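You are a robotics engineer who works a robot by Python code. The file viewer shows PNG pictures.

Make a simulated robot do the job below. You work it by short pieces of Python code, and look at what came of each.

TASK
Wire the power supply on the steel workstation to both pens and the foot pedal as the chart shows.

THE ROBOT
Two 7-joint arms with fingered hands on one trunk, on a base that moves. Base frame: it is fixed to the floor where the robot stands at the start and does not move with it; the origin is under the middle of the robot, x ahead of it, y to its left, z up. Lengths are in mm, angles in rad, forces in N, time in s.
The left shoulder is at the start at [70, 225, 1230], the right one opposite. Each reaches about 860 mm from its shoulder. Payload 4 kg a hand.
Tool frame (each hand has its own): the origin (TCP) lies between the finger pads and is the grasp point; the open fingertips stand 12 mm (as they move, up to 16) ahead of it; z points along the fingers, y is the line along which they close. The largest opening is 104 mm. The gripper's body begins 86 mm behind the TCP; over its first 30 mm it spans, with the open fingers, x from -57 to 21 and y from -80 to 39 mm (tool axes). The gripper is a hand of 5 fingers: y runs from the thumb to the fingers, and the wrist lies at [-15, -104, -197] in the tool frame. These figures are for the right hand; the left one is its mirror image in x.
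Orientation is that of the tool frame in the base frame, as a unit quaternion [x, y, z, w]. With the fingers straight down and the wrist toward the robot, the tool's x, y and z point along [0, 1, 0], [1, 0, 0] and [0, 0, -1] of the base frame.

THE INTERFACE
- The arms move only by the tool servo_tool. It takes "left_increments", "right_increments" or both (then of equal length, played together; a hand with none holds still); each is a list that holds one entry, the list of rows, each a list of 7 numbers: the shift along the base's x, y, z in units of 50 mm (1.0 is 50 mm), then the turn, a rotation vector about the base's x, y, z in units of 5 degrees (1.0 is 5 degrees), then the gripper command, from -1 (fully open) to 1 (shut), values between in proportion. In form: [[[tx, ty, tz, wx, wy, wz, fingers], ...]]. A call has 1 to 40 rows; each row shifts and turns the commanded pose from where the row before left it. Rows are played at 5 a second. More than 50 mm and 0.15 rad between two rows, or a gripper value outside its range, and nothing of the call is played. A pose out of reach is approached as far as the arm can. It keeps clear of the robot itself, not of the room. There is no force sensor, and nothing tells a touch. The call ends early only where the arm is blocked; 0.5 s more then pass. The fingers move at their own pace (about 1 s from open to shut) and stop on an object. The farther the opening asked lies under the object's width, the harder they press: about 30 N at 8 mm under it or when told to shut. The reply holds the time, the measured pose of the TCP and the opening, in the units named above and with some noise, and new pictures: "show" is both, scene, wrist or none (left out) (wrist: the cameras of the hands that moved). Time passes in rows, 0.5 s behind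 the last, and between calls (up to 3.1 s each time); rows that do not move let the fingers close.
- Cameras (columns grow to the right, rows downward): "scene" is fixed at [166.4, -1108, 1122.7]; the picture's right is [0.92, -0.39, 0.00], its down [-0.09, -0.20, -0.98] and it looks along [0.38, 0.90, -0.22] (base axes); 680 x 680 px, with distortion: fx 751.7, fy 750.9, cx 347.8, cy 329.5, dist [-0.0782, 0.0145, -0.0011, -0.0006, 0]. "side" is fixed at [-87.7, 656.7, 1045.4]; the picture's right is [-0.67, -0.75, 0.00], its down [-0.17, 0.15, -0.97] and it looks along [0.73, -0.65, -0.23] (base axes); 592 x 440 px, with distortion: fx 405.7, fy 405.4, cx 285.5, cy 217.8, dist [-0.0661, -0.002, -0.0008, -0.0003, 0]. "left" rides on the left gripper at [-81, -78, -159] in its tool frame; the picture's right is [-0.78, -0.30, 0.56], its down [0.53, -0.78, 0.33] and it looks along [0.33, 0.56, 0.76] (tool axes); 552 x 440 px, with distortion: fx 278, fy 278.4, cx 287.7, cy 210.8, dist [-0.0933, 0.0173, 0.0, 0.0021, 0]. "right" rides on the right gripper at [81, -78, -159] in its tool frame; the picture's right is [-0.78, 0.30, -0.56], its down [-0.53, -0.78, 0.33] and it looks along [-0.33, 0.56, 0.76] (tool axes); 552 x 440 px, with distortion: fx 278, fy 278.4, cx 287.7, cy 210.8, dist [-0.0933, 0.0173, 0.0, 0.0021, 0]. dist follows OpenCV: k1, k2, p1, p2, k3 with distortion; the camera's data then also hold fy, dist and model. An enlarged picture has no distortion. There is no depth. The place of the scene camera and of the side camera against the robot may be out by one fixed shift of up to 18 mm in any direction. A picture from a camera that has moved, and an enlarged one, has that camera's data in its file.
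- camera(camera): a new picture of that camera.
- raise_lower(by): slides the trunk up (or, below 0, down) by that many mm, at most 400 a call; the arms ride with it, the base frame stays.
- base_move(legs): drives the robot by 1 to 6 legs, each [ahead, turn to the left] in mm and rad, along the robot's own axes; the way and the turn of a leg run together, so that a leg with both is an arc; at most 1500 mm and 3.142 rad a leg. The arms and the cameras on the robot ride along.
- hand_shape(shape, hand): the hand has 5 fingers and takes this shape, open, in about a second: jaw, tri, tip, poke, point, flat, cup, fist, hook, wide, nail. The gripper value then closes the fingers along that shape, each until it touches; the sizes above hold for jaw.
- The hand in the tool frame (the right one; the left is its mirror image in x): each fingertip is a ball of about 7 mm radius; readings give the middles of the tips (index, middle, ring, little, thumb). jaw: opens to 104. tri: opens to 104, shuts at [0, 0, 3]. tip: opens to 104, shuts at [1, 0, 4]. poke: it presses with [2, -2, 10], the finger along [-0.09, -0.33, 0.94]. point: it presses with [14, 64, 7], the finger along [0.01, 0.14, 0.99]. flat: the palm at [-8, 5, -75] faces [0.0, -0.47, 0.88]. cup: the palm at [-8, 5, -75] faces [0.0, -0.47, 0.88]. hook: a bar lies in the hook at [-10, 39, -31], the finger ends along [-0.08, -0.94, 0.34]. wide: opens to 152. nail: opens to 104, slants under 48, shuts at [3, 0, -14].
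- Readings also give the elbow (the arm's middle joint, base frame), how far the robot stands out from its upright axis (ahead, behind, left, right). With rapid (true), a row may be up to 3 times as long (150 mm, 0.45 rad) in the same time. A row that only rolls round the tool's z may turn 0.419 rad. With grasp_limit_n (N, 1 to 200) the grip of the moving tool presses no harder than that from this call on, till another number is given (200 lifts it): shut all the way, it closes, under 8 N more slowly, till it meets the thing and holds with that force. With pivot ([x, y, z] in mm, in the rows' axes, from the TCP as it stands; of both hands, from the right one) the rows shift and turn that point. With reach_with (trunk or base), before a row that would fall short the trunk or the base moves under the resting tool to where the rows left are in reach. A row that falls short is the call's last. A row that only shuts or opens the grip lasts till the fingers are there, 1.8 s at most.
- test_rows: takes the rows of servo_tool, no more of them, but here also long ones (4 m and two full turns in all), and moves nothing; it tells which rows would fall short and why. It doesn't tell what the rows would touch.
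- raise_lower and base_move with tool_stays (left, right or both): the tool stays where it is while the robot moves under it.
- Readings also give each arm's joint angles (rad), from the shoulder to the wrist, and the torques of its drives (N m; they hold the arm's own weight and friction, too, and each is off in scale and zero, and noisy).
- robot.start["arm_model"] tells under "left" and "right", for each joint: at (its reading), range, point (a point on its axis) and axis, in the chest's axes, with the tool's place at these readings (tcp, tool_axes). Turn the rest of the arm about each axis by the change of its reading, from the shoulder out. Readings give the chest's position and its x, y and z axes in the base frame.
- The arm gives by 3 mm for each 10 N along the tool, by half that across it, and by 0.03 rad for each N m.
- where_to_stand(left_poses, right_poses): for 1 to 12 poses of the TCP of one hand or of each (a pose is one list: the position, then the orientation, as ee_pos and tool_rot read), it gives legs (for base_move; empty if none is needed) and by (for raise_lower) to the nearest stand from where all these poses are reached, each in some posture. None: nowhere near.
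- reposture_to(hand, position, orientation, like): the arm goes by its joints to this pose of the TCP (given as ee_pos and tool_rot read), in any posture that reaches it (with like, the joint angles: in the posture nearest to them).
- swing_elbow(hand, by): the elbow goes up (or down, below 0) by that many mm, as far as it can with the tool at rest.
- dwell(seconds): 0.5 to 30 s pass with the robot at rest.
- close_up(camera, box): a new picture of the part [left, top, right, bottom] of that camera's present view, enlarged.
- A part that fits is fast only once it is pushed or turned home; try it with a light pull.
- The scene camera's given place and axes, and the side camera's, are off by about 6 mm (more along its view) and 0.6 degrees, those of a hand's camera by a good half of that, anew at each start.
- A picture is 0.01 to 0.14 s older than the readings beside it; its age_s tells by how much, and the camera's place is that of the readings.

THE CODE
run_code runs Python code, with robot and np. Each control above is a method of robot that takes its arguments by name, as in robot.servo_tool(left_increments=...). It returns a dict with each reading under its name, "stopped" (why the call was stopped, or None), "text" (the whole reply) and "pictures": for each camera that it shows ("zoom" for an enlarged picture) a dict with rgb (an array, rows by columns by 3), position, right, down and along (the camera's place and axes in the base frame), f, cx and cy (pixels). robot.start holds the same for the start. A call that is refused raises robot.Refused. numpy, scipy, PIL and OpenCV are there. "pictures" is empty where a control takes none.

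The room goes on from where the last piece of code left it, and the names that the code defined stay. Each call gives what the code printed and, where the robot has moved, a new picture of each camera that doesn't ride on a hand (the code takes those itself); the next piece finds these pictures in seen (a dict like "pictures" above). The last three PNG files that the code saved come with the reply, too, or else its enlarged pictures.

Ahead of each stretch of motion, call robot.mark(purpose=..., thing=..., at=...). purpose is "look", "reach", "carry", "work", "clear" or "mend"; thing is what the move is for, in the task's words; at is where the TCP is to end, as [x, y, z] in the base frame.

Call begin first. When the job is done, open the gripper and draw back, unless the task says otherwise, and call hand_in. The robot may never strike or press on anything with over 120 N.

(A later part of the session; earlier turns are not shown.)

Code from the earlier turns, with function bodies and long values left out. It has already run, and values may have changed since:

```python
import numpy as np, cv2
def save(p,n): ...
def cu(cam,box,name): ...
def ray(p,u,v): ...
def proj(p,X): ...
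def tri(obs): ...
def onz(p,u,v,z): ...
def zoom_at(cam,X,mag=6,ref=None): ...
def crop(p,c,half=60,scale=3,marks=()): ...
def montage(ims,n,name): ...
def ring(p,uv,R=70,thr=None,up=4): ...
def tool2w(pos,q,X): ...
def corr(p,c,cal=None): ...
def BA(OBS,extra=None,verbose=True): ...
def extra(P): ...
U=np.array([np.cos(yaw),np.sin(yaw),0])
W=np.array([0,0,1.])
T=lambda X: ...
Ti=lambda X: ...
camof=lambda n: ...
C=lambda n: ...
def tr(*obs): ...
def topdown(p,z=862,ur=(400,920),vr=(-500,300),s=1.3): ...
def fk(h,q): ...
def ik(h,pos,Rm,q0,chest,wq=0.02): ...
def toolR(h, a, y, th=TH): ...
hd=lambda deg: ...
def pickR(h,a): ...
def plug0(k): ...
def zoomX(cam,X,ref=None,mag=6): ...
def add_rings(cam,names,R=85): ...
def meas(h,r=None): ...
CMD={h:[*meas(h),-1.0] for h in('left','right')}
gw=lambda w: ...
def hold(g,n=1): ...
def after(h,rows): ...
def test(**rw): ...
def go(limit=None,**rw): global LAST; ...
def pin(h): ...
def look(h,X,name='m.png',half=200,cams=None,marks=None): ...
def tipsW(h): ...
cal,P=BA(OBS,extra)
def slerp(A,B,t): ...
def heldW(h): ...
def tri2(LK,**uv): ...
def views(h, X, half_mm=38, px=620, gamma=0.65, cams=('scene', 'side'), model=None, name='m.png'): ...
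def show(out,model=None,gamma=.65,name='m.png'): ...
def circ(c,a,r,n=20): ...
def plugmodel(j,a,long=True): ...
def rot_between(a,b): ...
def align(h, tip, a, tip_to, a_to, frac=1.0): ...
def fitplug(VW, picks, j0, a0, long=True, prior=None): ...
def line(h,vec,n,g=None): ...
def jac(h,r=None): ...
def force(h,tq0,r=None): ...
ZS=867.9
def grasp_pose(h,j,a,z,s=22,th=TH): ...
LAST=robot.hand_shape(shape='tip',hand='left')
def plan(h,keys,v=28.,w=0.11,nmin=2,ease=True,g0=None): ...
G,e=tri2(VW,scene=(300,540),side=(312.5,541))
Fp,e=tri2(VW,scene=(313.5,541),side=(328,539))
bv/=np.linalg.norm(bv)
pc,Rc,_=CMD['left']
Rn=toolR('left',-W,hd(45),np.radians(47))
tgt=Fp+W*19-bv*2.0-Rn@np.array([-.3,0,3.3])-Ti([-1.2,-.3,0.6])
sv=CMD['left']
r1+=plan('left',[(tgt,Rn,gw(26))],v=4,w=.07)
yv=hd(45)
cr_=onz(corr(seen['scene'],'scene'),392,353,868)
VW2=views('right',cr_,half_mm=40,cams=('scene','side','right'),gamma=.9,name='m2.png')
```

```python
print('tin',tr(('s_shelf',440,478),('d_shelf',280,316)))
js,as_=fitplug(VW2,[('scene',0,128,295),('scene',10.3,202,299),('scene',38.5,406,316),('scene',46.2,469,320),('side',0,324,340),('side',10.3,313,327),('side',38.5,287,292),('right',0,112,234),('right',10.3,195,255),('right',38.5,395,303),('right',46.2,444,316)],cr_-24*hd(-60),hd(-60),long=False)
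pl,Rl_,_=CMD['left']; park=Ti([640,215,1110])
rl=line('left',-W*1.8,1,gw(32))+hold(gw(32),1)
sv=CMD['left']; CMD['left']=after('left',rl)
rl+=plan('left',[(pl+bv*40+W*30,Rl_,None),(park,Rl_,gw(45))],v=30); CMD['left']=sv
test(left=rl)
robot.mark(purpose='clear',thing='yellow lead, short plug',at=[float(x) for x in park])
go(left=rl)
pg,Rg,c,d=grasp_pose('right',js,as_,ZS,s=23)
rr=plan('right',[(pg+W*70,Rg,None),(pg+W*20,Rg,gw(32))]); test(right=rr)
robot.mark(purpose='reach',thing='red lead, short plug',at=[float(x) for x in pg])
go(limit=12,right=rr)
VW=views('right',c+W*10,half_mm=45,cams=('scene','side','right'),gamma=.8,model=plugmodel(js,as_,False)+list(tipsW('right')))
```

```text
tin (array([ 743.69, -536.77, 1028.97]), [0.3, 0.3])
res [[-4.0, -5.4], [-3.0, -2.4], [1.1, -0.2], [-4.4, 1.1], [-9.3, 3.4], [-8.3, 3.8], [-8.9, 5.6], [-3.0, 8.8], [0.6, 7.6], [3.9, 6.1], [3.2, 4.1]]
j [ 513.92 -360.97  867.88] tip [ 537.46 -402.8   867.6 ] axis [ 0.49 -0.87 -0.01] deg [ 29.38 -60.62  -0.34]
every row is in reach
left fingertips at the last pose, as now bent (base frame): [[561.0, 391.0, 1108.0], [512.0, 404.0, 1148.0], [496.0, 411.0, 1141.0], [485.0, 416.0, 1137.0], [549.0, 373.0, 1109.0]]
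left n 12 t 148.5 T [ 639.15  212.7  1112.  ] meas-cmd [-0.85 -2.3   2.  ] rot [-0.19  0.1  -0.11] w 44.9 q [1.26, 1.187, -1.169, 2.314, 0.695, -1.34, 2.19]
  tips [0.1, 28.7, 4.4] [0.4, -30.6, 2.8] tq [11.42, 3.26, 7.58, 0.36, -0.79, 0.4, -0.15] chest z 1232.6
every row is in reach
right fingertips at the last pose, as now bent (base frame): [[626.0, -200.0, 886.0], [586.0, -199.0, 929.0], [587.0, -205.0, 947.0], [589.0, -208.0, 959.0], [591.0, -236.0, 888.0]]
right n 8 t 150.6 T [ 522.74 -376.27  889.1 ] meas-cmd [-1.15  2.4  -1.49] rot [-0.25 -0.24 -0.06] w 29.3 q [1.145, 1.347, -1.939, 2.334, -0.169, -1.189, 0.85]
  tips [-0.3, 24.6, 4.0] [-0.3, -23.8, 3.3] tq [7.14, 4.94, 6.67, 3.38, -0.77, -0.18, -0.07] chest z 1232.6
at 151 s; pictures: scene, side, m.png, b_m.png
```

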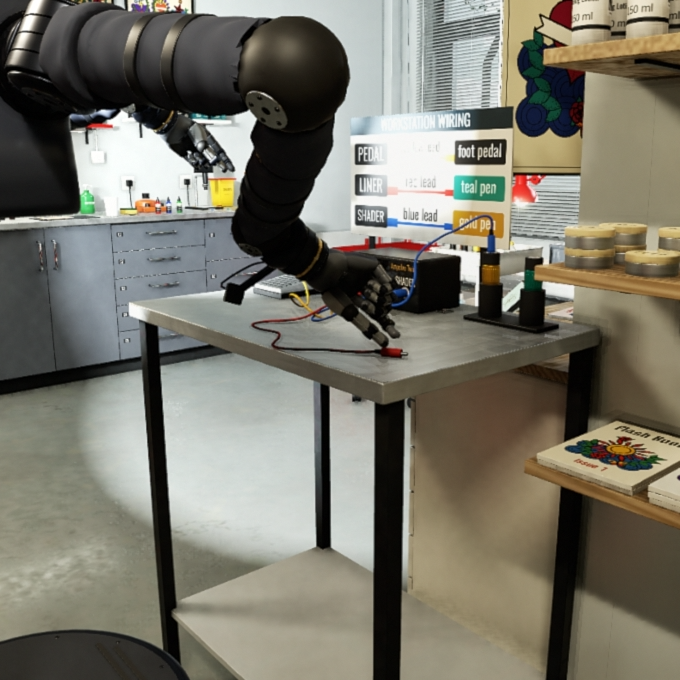

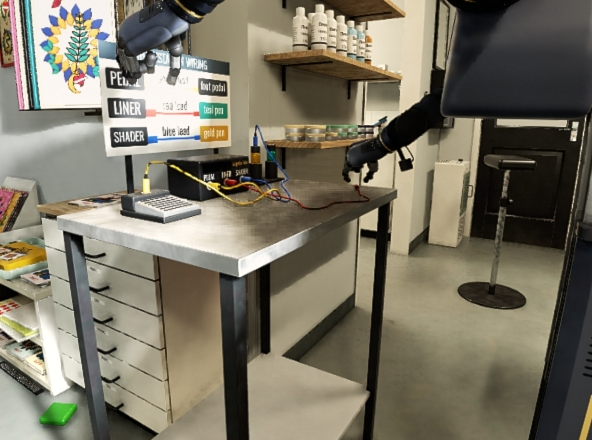

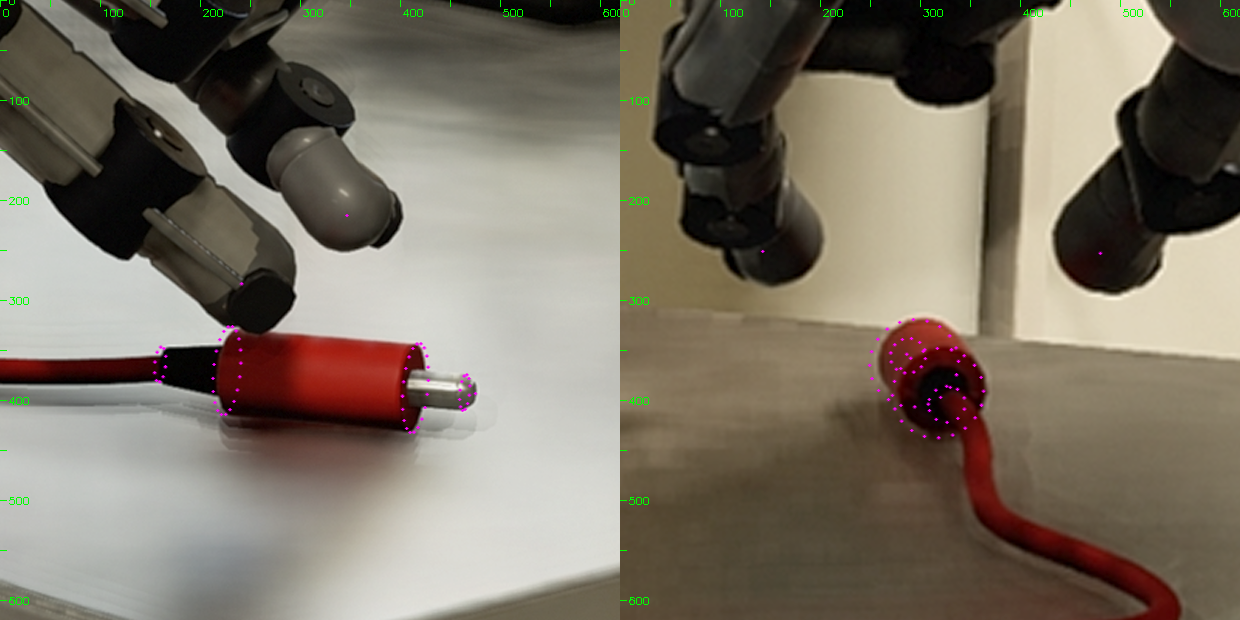

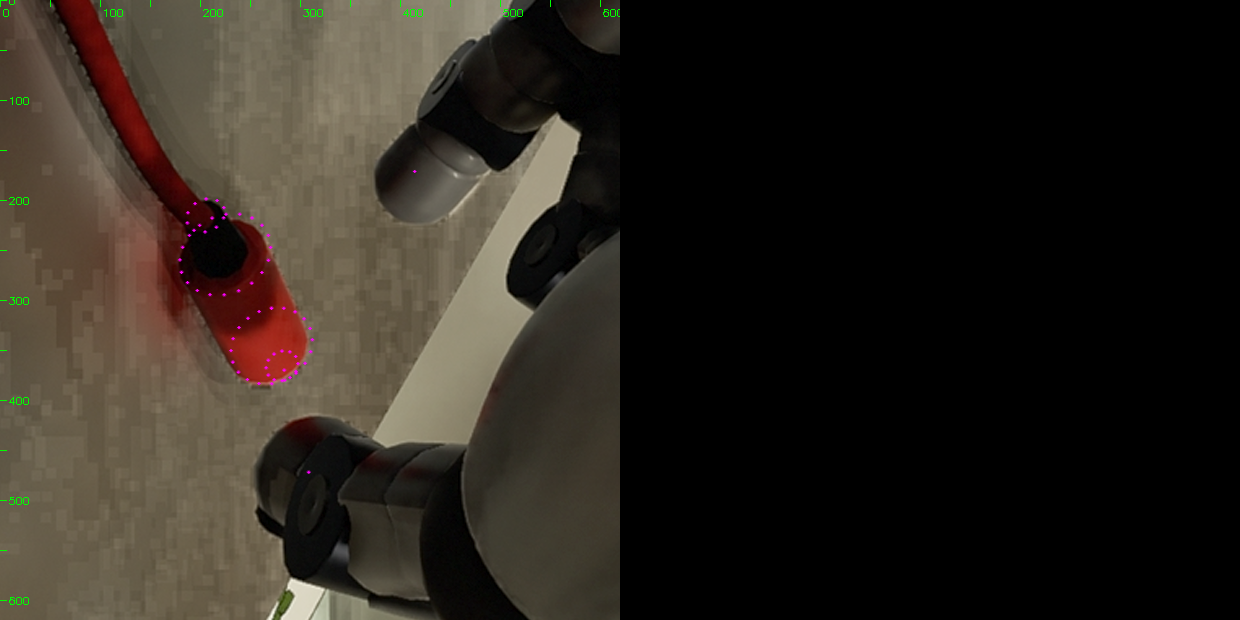

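```python
bi,e1=tri2(VW,scene=(346,204),side=(157,241)); bt,e2=tri2(VW,scene=(244,274),side=(484,243))
p,Rm=meas('right'); mid=(bi+bt)/2; print(T(bi),e1,T(bt),e2,T(c),T(p+Rm@np.array([0,0,3.8])))
c2=c-hd(29.4)*.8
dl=c2-mid-W*1.2; print(T(dl))
go(right=plan('right',[(CMD['right'][0]+dl,None,gw(24))],v=10)+hold(1.0,3))
p,Rm=meas('right'); HR={'t':Rm.T@(js+48*as_-p),'j':Rm.T@(js-p)}; print(HR)
VW=views('right',c,half_mm=32,cams=('scene','side'),gamma=.7,model=plugmodel(js,as_,False),name='m0.png')
HR['t'][1]=HR['j'][1]=-0.6
Ri=toolR('right',-W,hd(-60)); pi=P['teal']+12*W-Ri@HR['t']; print(T(pi))
p0,Rg,_=CMD['right']
rows=plan('right',[(p0+W*45,Rg,None),(Ti([660,-385,1005]),slerp(Rg,Ri,.6),None),(pi+W*22-U*30,Ri,None),(pi,Ri,None)],v=20,w=.09)
test(right=rows); print(len(rows))
# predicted arm clearance to the shelves along the path
q=np.array(LAST['right_joint angles']); ch=(np.array(LAST['chest position']),np.array(LAST['chest axes']).T)
for k in range(2,len(rows)+1,4):
    pp,RR,_=after('right',rows[:k]); q,e,mg=ik('right',pp,RR,q,ch); pts=fk('right',q)[2]@ch[1].T+ch[0]
    print(k,'tcp',T(pp).round(),'MCP',T(pp+RR@np.array([-45,35,-90])).round(),'wrist',T(pts[5]).round(),'elbow',T(pts[3]).round())
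```

```text
[ 544.16 -368.24  888.31] [0.4, 0.4] [ 503.03 -390.93  888.39] [0.1, 0.1] [ 525.2  -381.01  867.9 ] [ 524.06 -378.62  886.43]
[  0.91  -1.82 -21.65]
right n 7 t 152.8 T [ 524.88 -376.79  872.6 ] meas-cmd [0.09 3.71 3.66] rot [-0.31 -0.66  0.03] w 2.8 q [1.1, 1.311, -1.946, 2.279, -0.229, -1.18, 0.901]
  tips [-0.5, 12.5, 5.5] [-0.3, -13.1, 2.6] tq [4.26, 5.39, 3.86, 2.19, 0.4, -0.13, 0.05] chest z 1232.6
{'t': array([-16.61,  -1.84,  24.09]), 'j': array([ 16.77,  -1.81, -10.39])}
[ 813.32 -396.9  1014.32]
every row is in reach
right fingertips at the last pose, as now bent (base frame): [[902.0, -157.0, 1009.0], [861.0, -177.0, 1041.0], [846.0, -188.0, 1036.0], [837.0, -196.0, 1032.0], [883.0, -141.0, 1011.0]]
31
2 tcp [ 525. -380.  890.] MCP [ 540. -336.  986.] wrist [ 371. -319. 1041.] elbow [ 229. -558. 1179.]
6 tcp [ 545. -381.  954.] MCP [ 560. -353. 1055.] wrist [ 391. -326. 1106.] elbow [ 215. -564. 1200.]
10 tcp [ 582. -382.  976.] MCP [ 591. -386. 1082.] wrist [ 426. -338. 1130.] elbow [ 223. -562. 1200.]
14 tcp [ 620. -383.  991.] MCP [ 617. -417. 1092.] wrist [ 460. -351. 1144.] elbow [ 236. -559. 1195.]
18 tcp [ 662. -385. 1006.] MCP [ 642. -444. 1092.] wrist [ 496. -362. 1154.] elbow [ 254. -554. 1185.]
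22 tcp [ 700. -389. 1020.] MCP [ 661. -463. 1086.] wrist [ 527. -371. 1161.] elbow [ 271. -546. 1172.]
26 tcp [ 746. -394. 1033.] MCP [ 686. -473. 1073.] wrist [ 566. -379. 1165.] elbow [ 295. -530. 1144.]
30 tcp [ 810. -397. 1017.] MCP [ 745. -475. 1049.] wrist [ 628. -382. 1146.] elbow [ 340. -492. 1111.]
at 153 s; pictures: scene, side, m0.png
```

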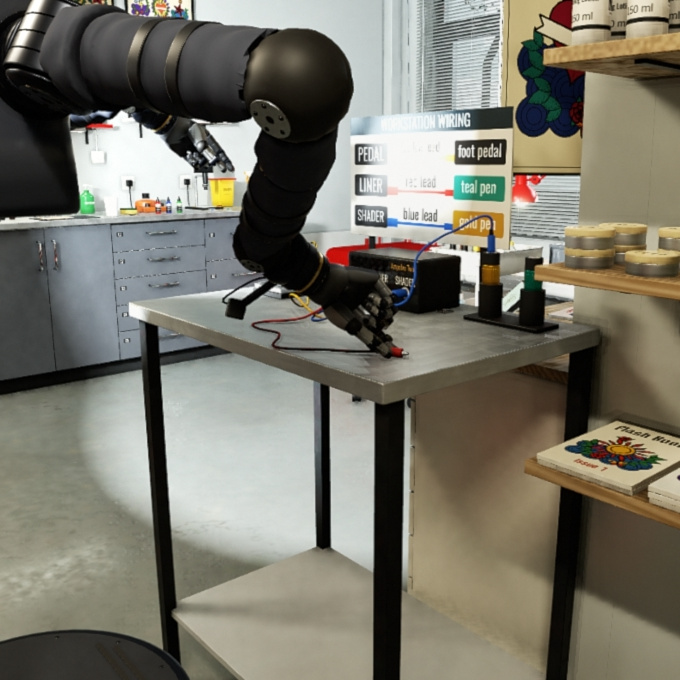

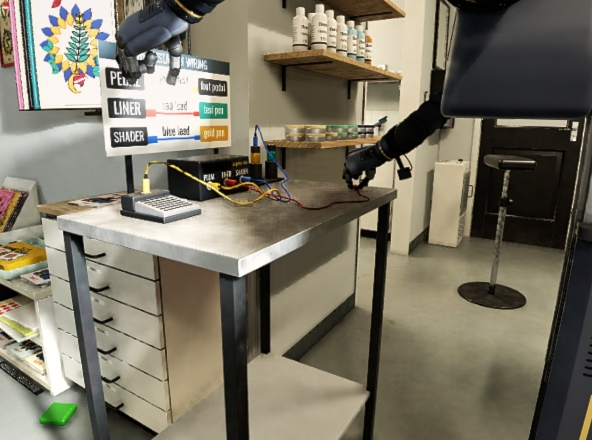

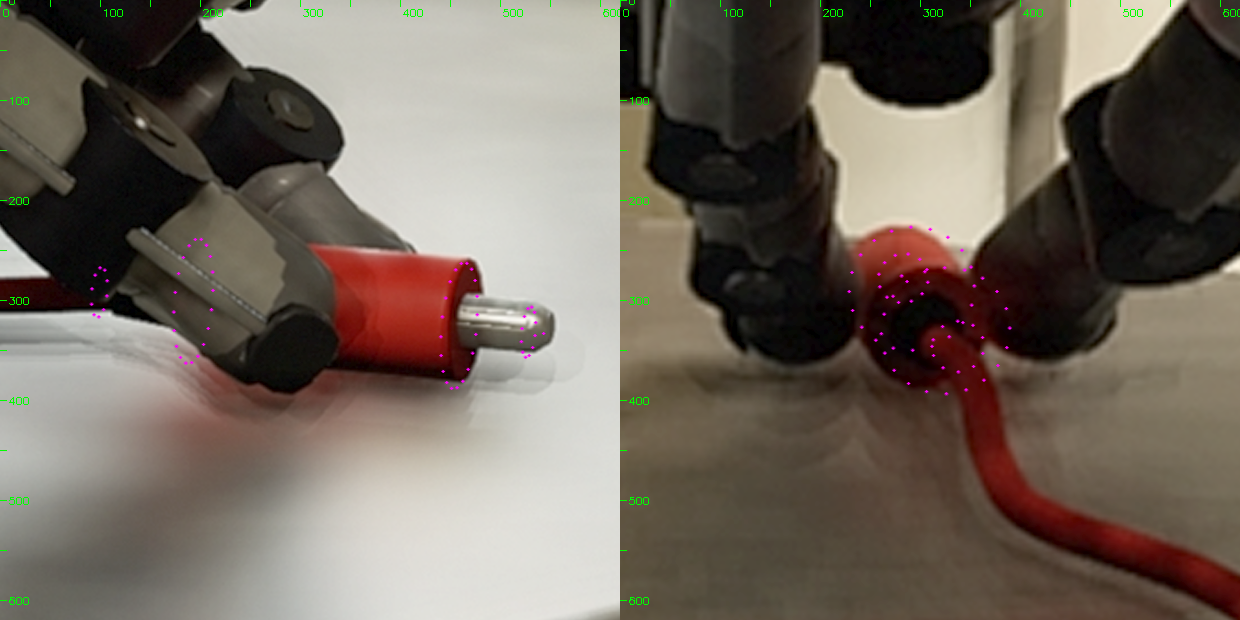

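```python
robot.mark(purpose='carry',thing='red lead, short plug to the teal pen',at=[float(x) for x in pi-W*21])
go(right=hold(1.0,1)+rows)
HELD=HR; j,t=heldW('right'); a=(t-j)/48
VW=views('right',P['teal']+30*W,half_mm=40,cams=('scene','side','right'),gamma=.65,model=plugmodel(j,a,False)+[circ(P['teal'],W,9,24)])
```

```text
right n 32 t 159.7 T [ 813.94 -394.66 1014.1 ] meas-cmd [ 0.62  2.24 -0.22] rot [-0.38 -0.19 -0.03] w 5.1 q [1.347, 1.009, -1.518, 1.518, 0.56, -0.866, 2.236]
  tips [0.7, 9.6, 4.6] [1.1, -13.3, 2.8] tq [14.74, 2.24, 9.68, 0.43, -0.86, 0.34, -0.05] chest z 1230.5
at 160 s; pictures: scene, side, m.png, b_m.png
```

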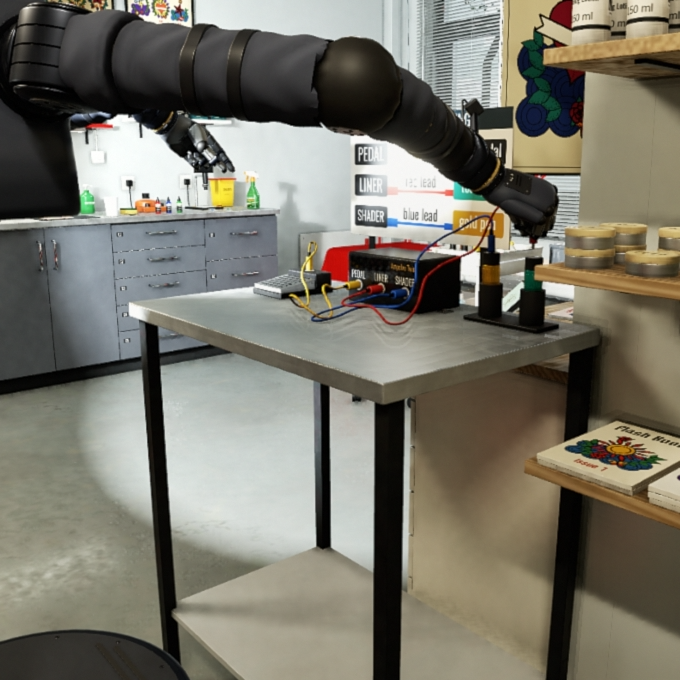

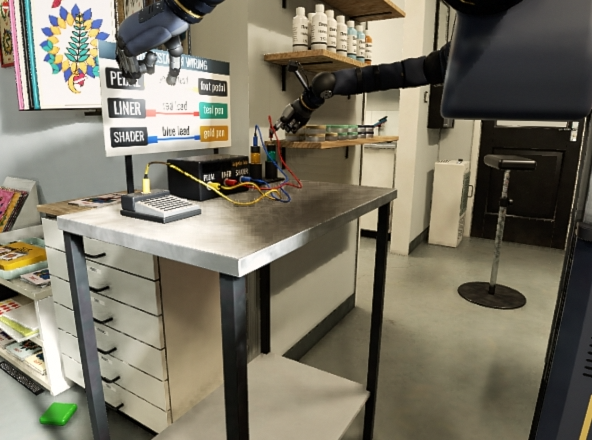

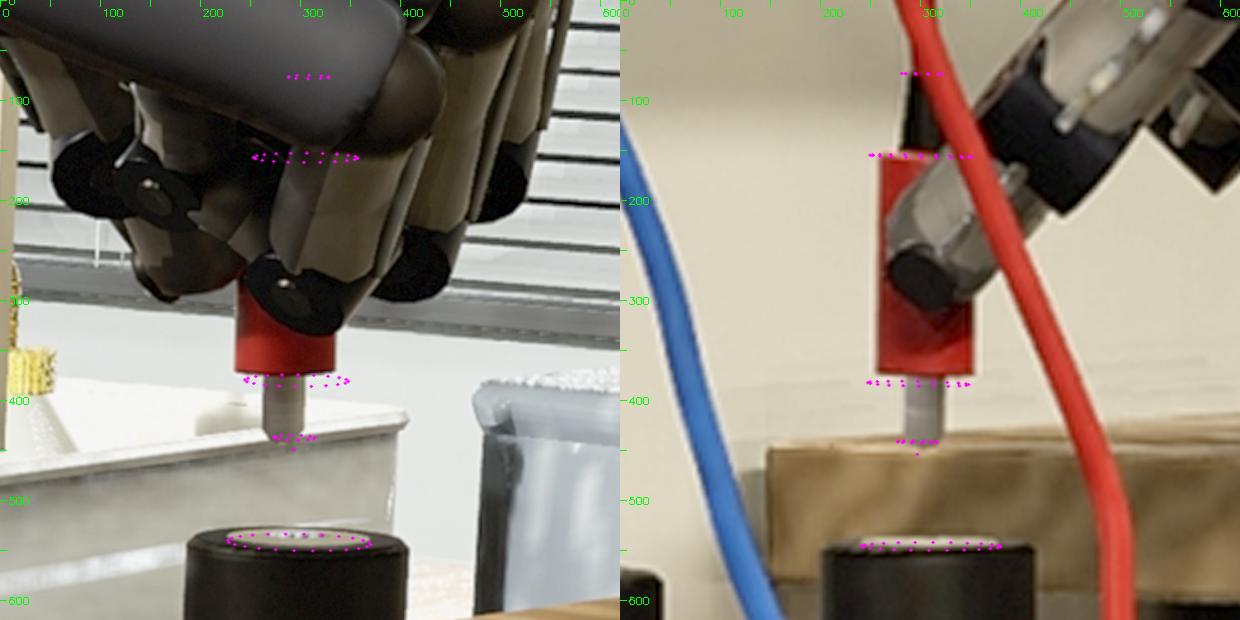

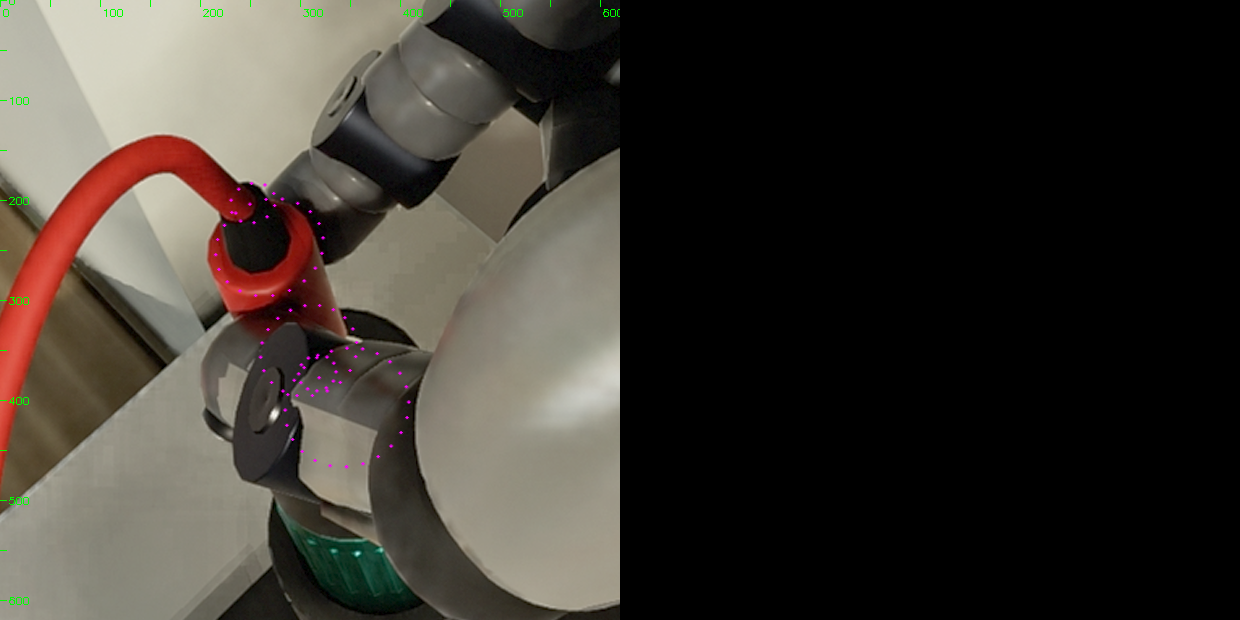

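```python
tp,e1=tri2(VW,scene=(283,444),side=(304,446)); G2,e2=tri2(VW,scene=(297,539),side=(308.5,542)); dl=G2-tp; print(T(dl),e1,e2,T(G2))
pc,Rc,_=CMD['right']; bv=np.cross(-W,Rc[:,1]); bv/=np.linalg.norm(bv); yv=Rc[:,1].copy()
robot.mark(purpose='work',thing='red lead, short plug into the teal pen',at=[float(x) for x in pc+dl-W*9])
go(right=line('right',dl+W*3,3)+line('right',-W*6.5,3)); tq0=np.array([14.7,2.5,9.5,.6,-.8,.35,-.06])
force('right',tq0)
VW=views('right',G2+15*W,half_mm=30,gamma=.6,model=plugmodel(G2+44.2*W,-W,False)[:3])
```

```text
[  0.88  -2.26 -12.28] [0.2, 0.2] [0.1, 0.1] [ 817.69 -393.4   973.96]
right n 6 t 161.4 T [ 813.13 -396.72  999.8 ] meas-cmd [-1.07  2.44  1.26] rot [-0.05  0.11 -0.01] w 6.6 q [1.316, 1.004, -1.515, 1.497, 0.543, -0.84, 2.248]
  tips [0.5, 10.4, 4.4] [1.0, -12.1, 2.7] tq [12.97, 3.12, 8.04, 0.84, -0.38, 0.16, -0.16] chest z 1230.6
F [-2.32  0.59 -1.94] res [ 0.06  0.75 -0.17 -0.22  0.03  0.03  0.01] | wrench [-3.37 -0.73 -1.93] [ 0.21 -0.12  0.28]
at 161 s; pictures: scene, side, m.png
```

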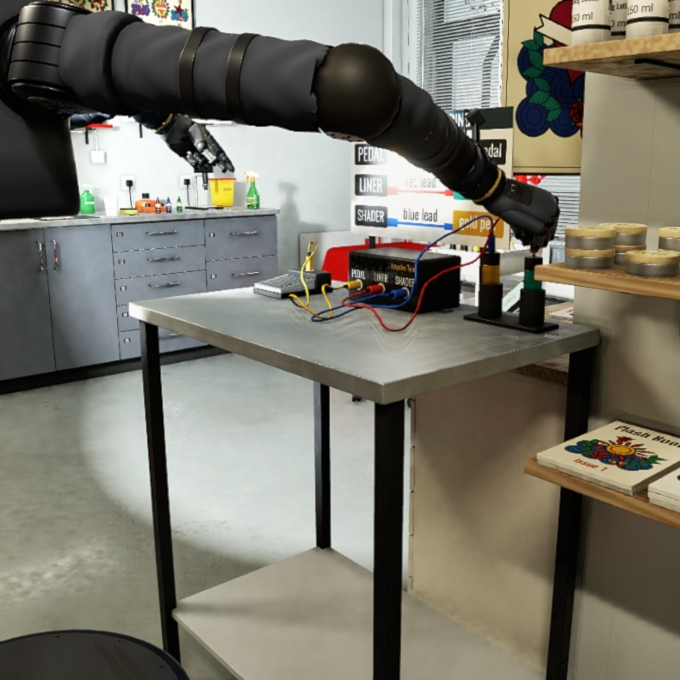

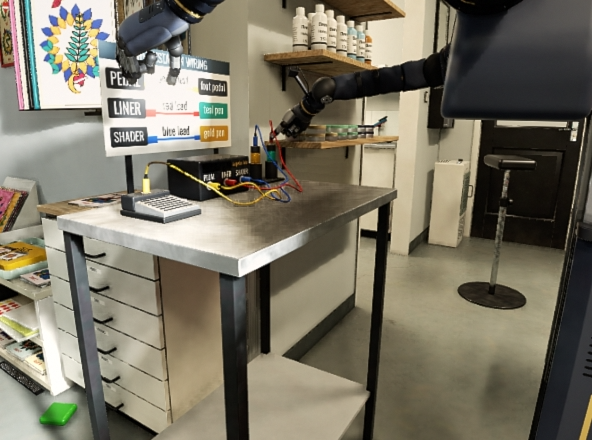

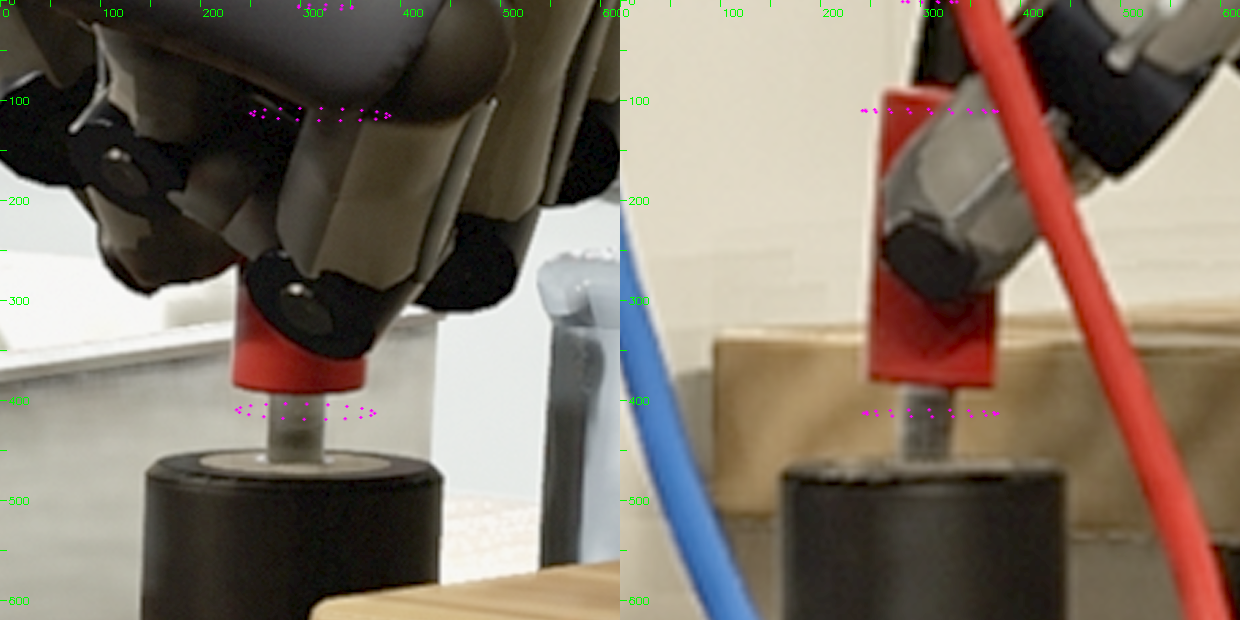

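```python
go(right=line('right',-bv*1.3+yv*.8-W*1.5,1)+line('right',-W*6-bv*.3+yv*.6,3))
force('right',tq0)
VW=views('right',G2+15*W,half_mm=30,gamma=.6,cams=('scene','side','right'),model=plugmodel(G2+43.2*W,-W,False)[:3])
```

```text
right n 4 t 162.7 T [ 815.32 -397.78  995.4 ] meas-cmd [-0.96  1.8   4.36] rot [ 0.14 -0.23 -0.08] w 5.4 q [1.306, 0.995, -1.511, 1.478, 0.531, -0.826, 2.255]
  tips [0.8, 9.4, 4.9] [2.0, -10.9, 3.9] tq [9.4, 2.04, 5.19, 0.56, 0.11, -0.16, -0.37] chest z 1229.3
F [-0.19  0.9  -8.63] res [ 0.36  0.48 -0.29 -0.17 -0.01  0.03 -0.03] | wrench [-0.65 -0.03 -8.6 ] [ 0.11 -0.05  0.22]
at 163 s; pictures: scene, side, m.png, b_m.png
```

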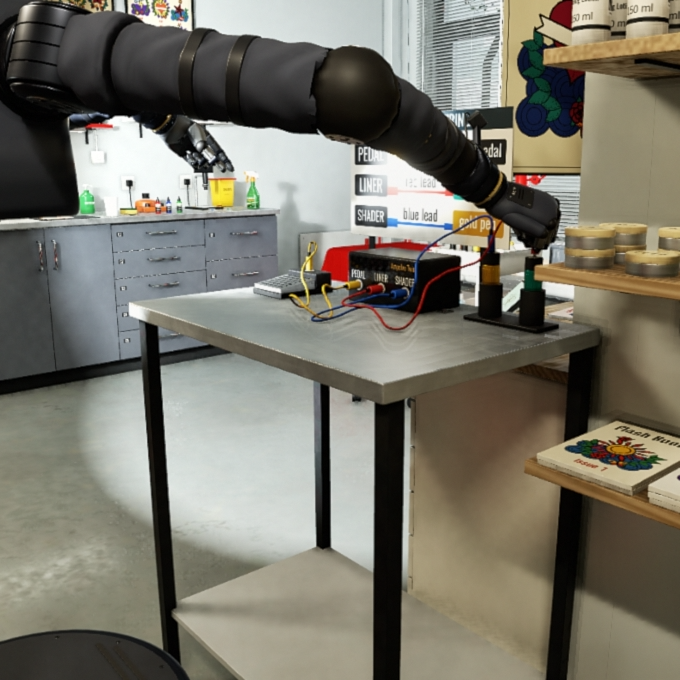

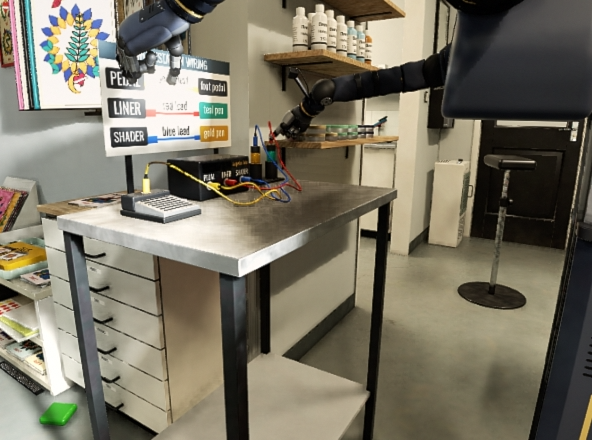

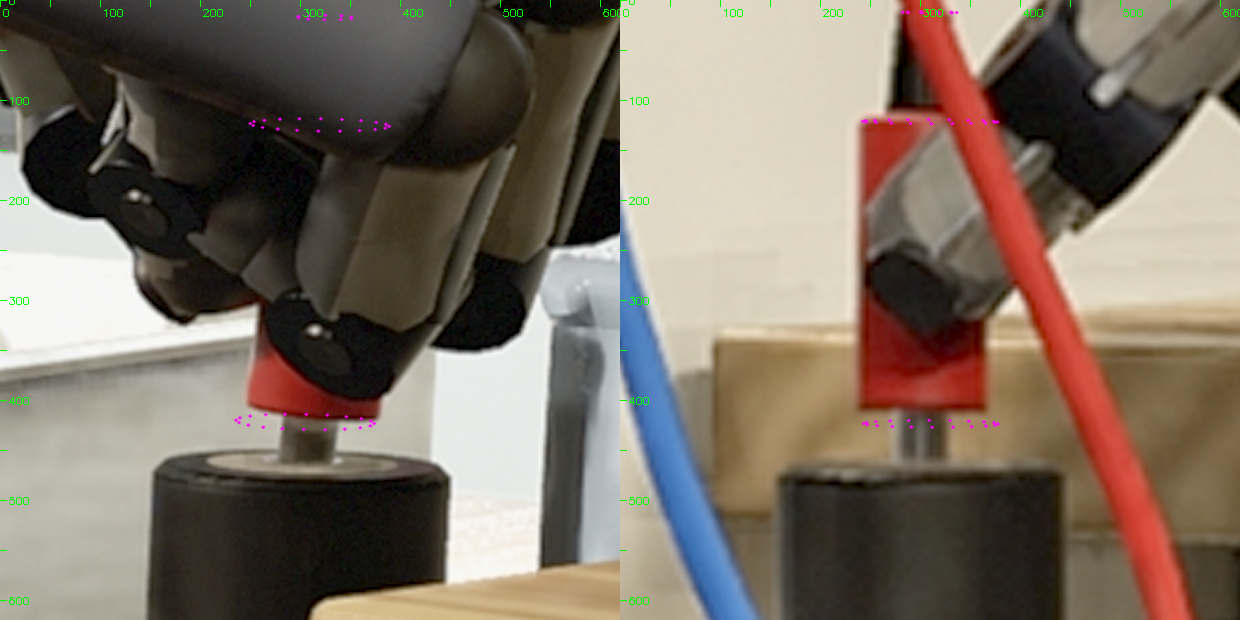

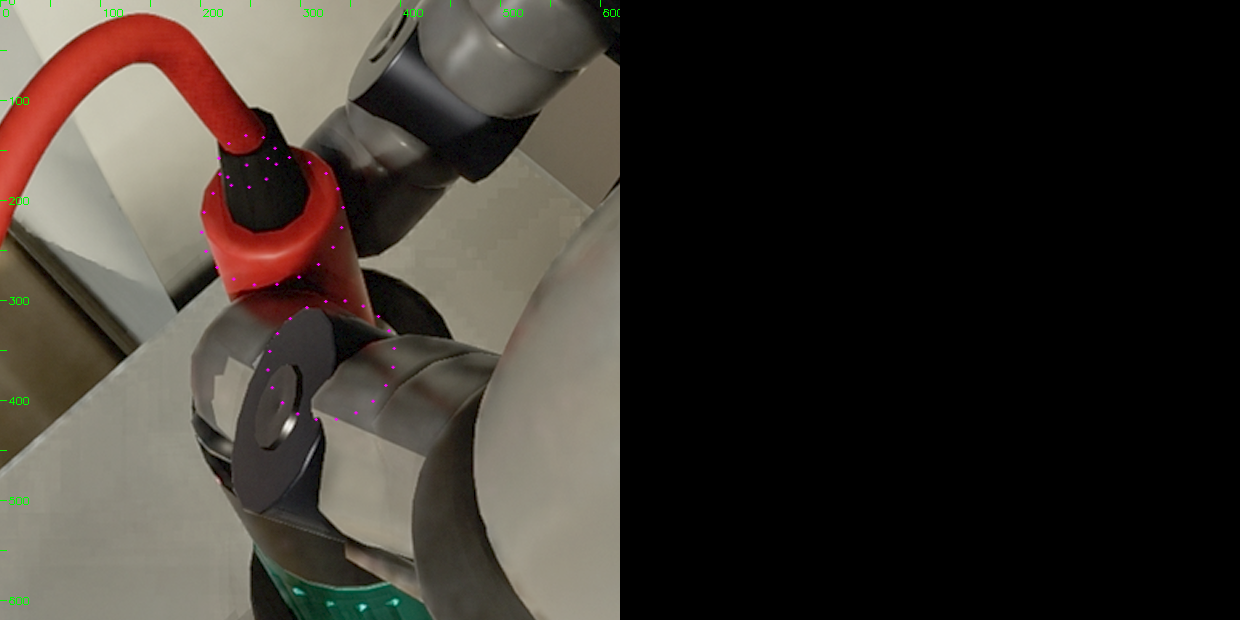

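```python
go(right=line('right',-yv*1.2-bv*.5-W*1.5,1)+line('right',-W*4.5-bv*.4,3))
force('right',tq0)
VW=views('right',G2+15*W,half_mm=30,gamma=.6,cams=('scene','side'),model=plugmodel(G2+38.5*W,-W,False)[:3])
```

```text
right n 4 t 164.0 T [ 814.57 -395.37  991.4 ] meas-cmd [-1.9   2.72  6.36] rot [ 0.05 -0.35 -0.13] w 6.0 q [1.293, 0.991, -1.51, 1.478, 0.517, -0.824, 2.267]
  tips [0.8, 9.4, 4.9] [1.5, -11.4, 1.8] tq [8.86, 2.42, 4.88, 0.92, 0.1, -0.05, -0.33] chest z 1229.2
F [ 0.42  1.14 -8.82] res [-0.21  1.14 -0.64  0.16 -0.03  0.04 -0.  ] | wrench [-3.77 -0.11 -9.21] [ 0.16 -0.66  0.32]
at 164 s; pictures: scene, side, m.png
```

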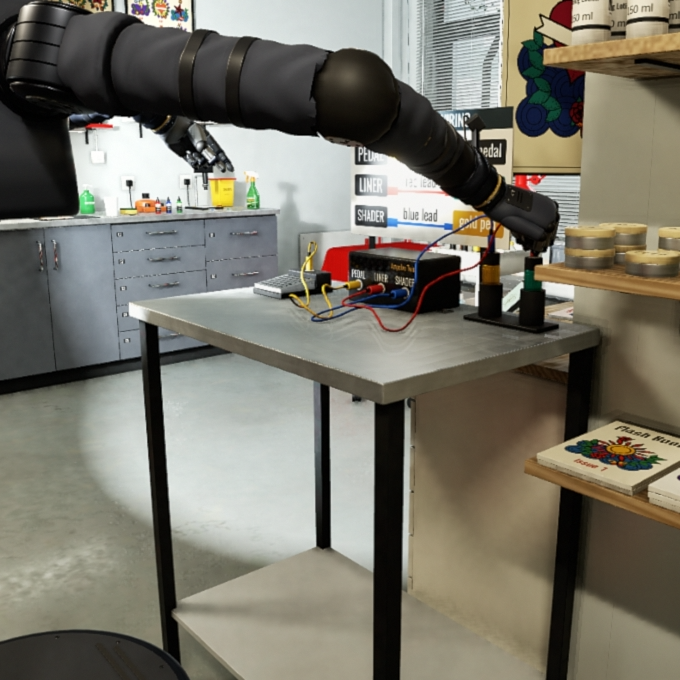

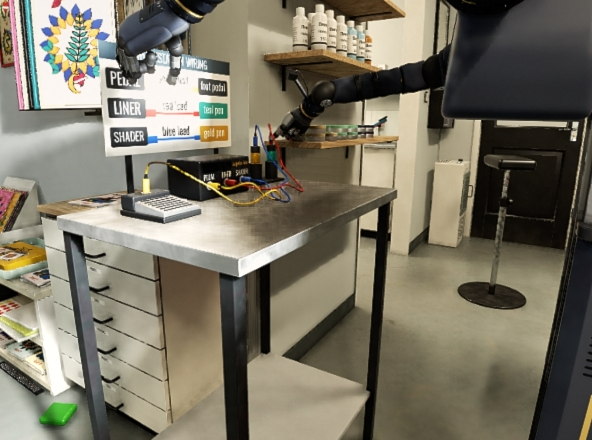

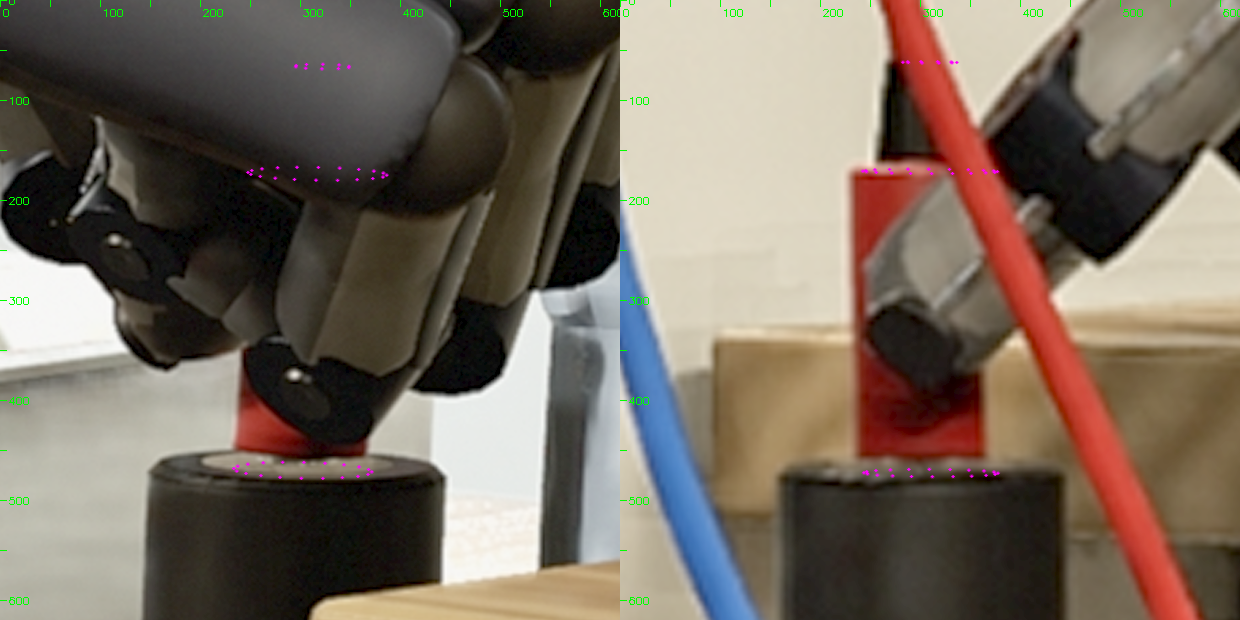

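```python
go(right=line('right',-W*3-bv*.2+yv*.4,2))
VW0=views('right',G2+15*W,half_mm=30,gamma=.6,model=plugmodel(G2+38.5*W,-W,False)[:3],name='m0.png')
lag=(meas('right')[0]-CMD['right'][0])[2]
go(right=line('right',W*(lag+.5)+bv*.8,3)+line('right',W*3,2))
force('right',tq0)
VW=views('right',G2+15*W,half_mm=30,gamma=.6,model=plugmodel(G2+38.5*W,-W,False)[:3])
```

```text
right n 2 t 164.6 T [ 816.06 -395.6   989.9 ] meas-cmd [-0.77  2.73  7.86] rot [ 0.07 -0.5  -0.11] w 6.0 q [1.29, 0.988, -1.508, 1.471, 0.513, -0.819, 2.269]
  tips [0.8, 9.4, 4.9] [1.5, -11.4, 1.8] tq [6.63, 1.51, 3.61, 0.43, 0.44, -0.23, -0.45] chest z 1229.6
right n 5 t 166.0 T [ 816.44 -396.44  991.9 ] meas-cmd [ 0.3   2.29 -1.5 ] rot [0.02 0.38 0.02] w 6.0 q [1.299, 0.991, -1.503, 1.478, 0.536, -0.833, 2.244]
  tips [0.8, 9.4, 4.9] [-1.0, -12.0, 1.6] tq [15.92, 2.71, 9.54, 0.09, -0.75, 0.39, -0.08] chest z 1230.4
F [-0.52  0.13  0.44] res [ 1.05  0.2  -0.08 -0.64  0.05  0.02 -0.02] | wrench [ 2.37 -1.16  0.91] [0.2  0.53 0.24]
at 166 s; pictures: scene, side, m0.png, m.png
```

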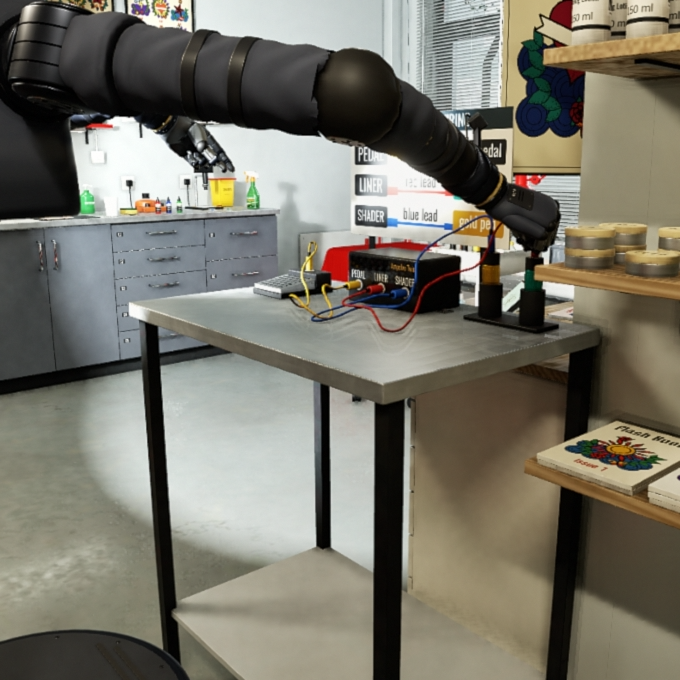

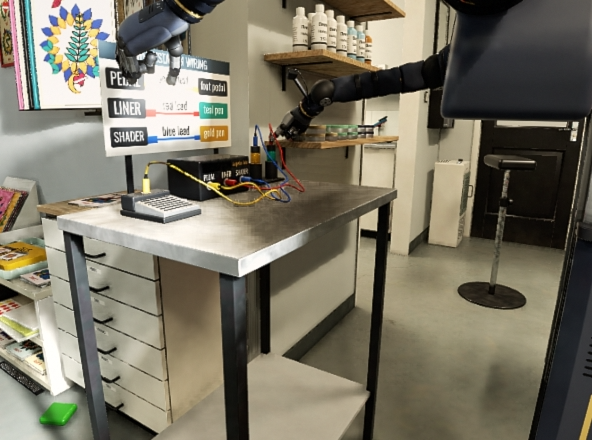

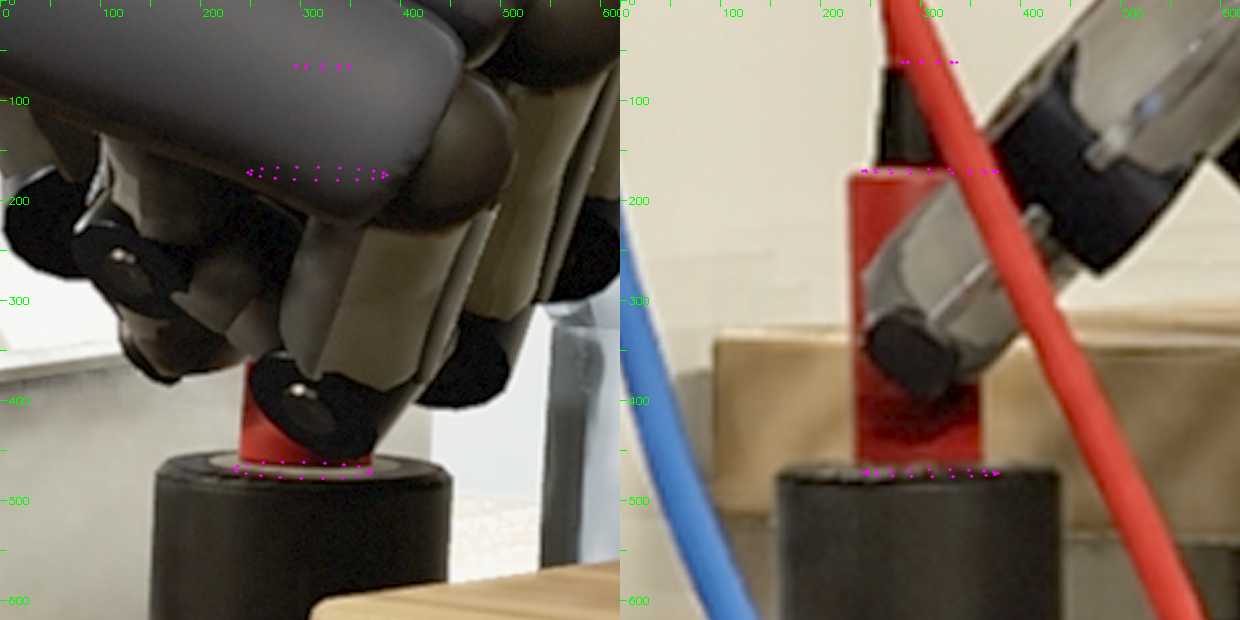

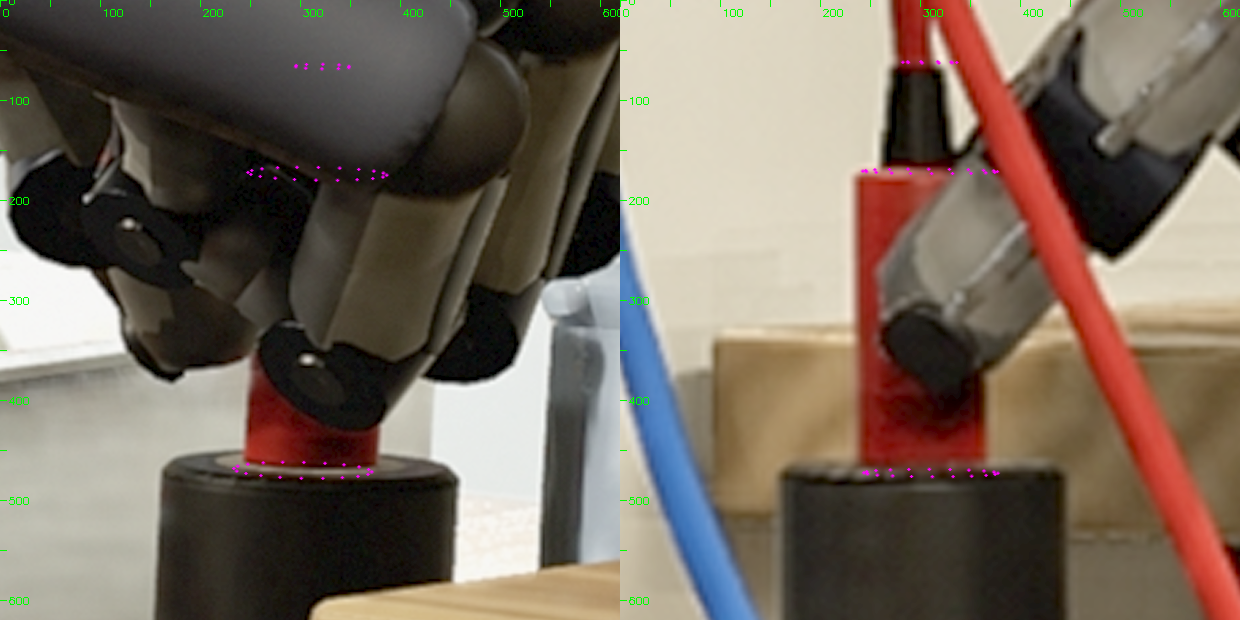

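```python
pr,Rr,_=CMD['right']; park=Ti([620,-385,1120])
rr=line('right',-W*1.5,1,gw(32))+hold(gw(32),1)
sv=CMD['right']; CMD['right']=after('right',rr)
rr+=plan('right',[(pr+hd(-162)*28+W*20,Rr,None),(pr+hd(-170)*75+W*65,Rr,None),(park,Rr,gw(60))],v=26); CMD['right']=sv
test(right=rr)
robot.mark(purpose='clear',thing='red lead, short plug',at=[float(x) for x in park])
go(right=rr)
VA=views('right',P['liner']-25*U,half_mm=95,gamma=.6,name='f1.png',model=[circ(P[k]-27.7*U,U,7.5) for k in('pedalS','liner','shader')])
VB=views('right',(G+G2)/2+W*0,half_mm=75,gamma=.7,name='f2.png')
VC=views('left',Fp+W*10,half_mm=60,gamma=.8,name='f3.png',model=plugmodel(Fp+38.5*W,-W,False)[:3])
```

```text
every row is in reach
right fingertips at the last pose, as now bent (base frame): [[712.0, -198.0, 1116.0], [666.0, -227.0, 1155.0], [655.0, -237.0, 1148.0], [645.0, -245.0, 1143.0], [694.0, -185.0, 1117.0]]
right n 13 t 169.1 T [ 618.92 -381.52 1119.1 ] meas-cmd [-1.08  3.48 -0.9 ] rot [-0.06  0.21  0.01] w 60.7 q [1.408, 1.515, -1.346, 2.295, 0.717, -1.197, 2.251]
  tips [0.3, 35.7, 4.0] [-0.9, -37.1, 3.1] tq [6.42, 2.73, 8.51, -0.18, -0.8, 0.45, -0.07] chest z 1233.4
at 169 s; pictures: scene, side, f1.png, f2.png, f3.png
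```

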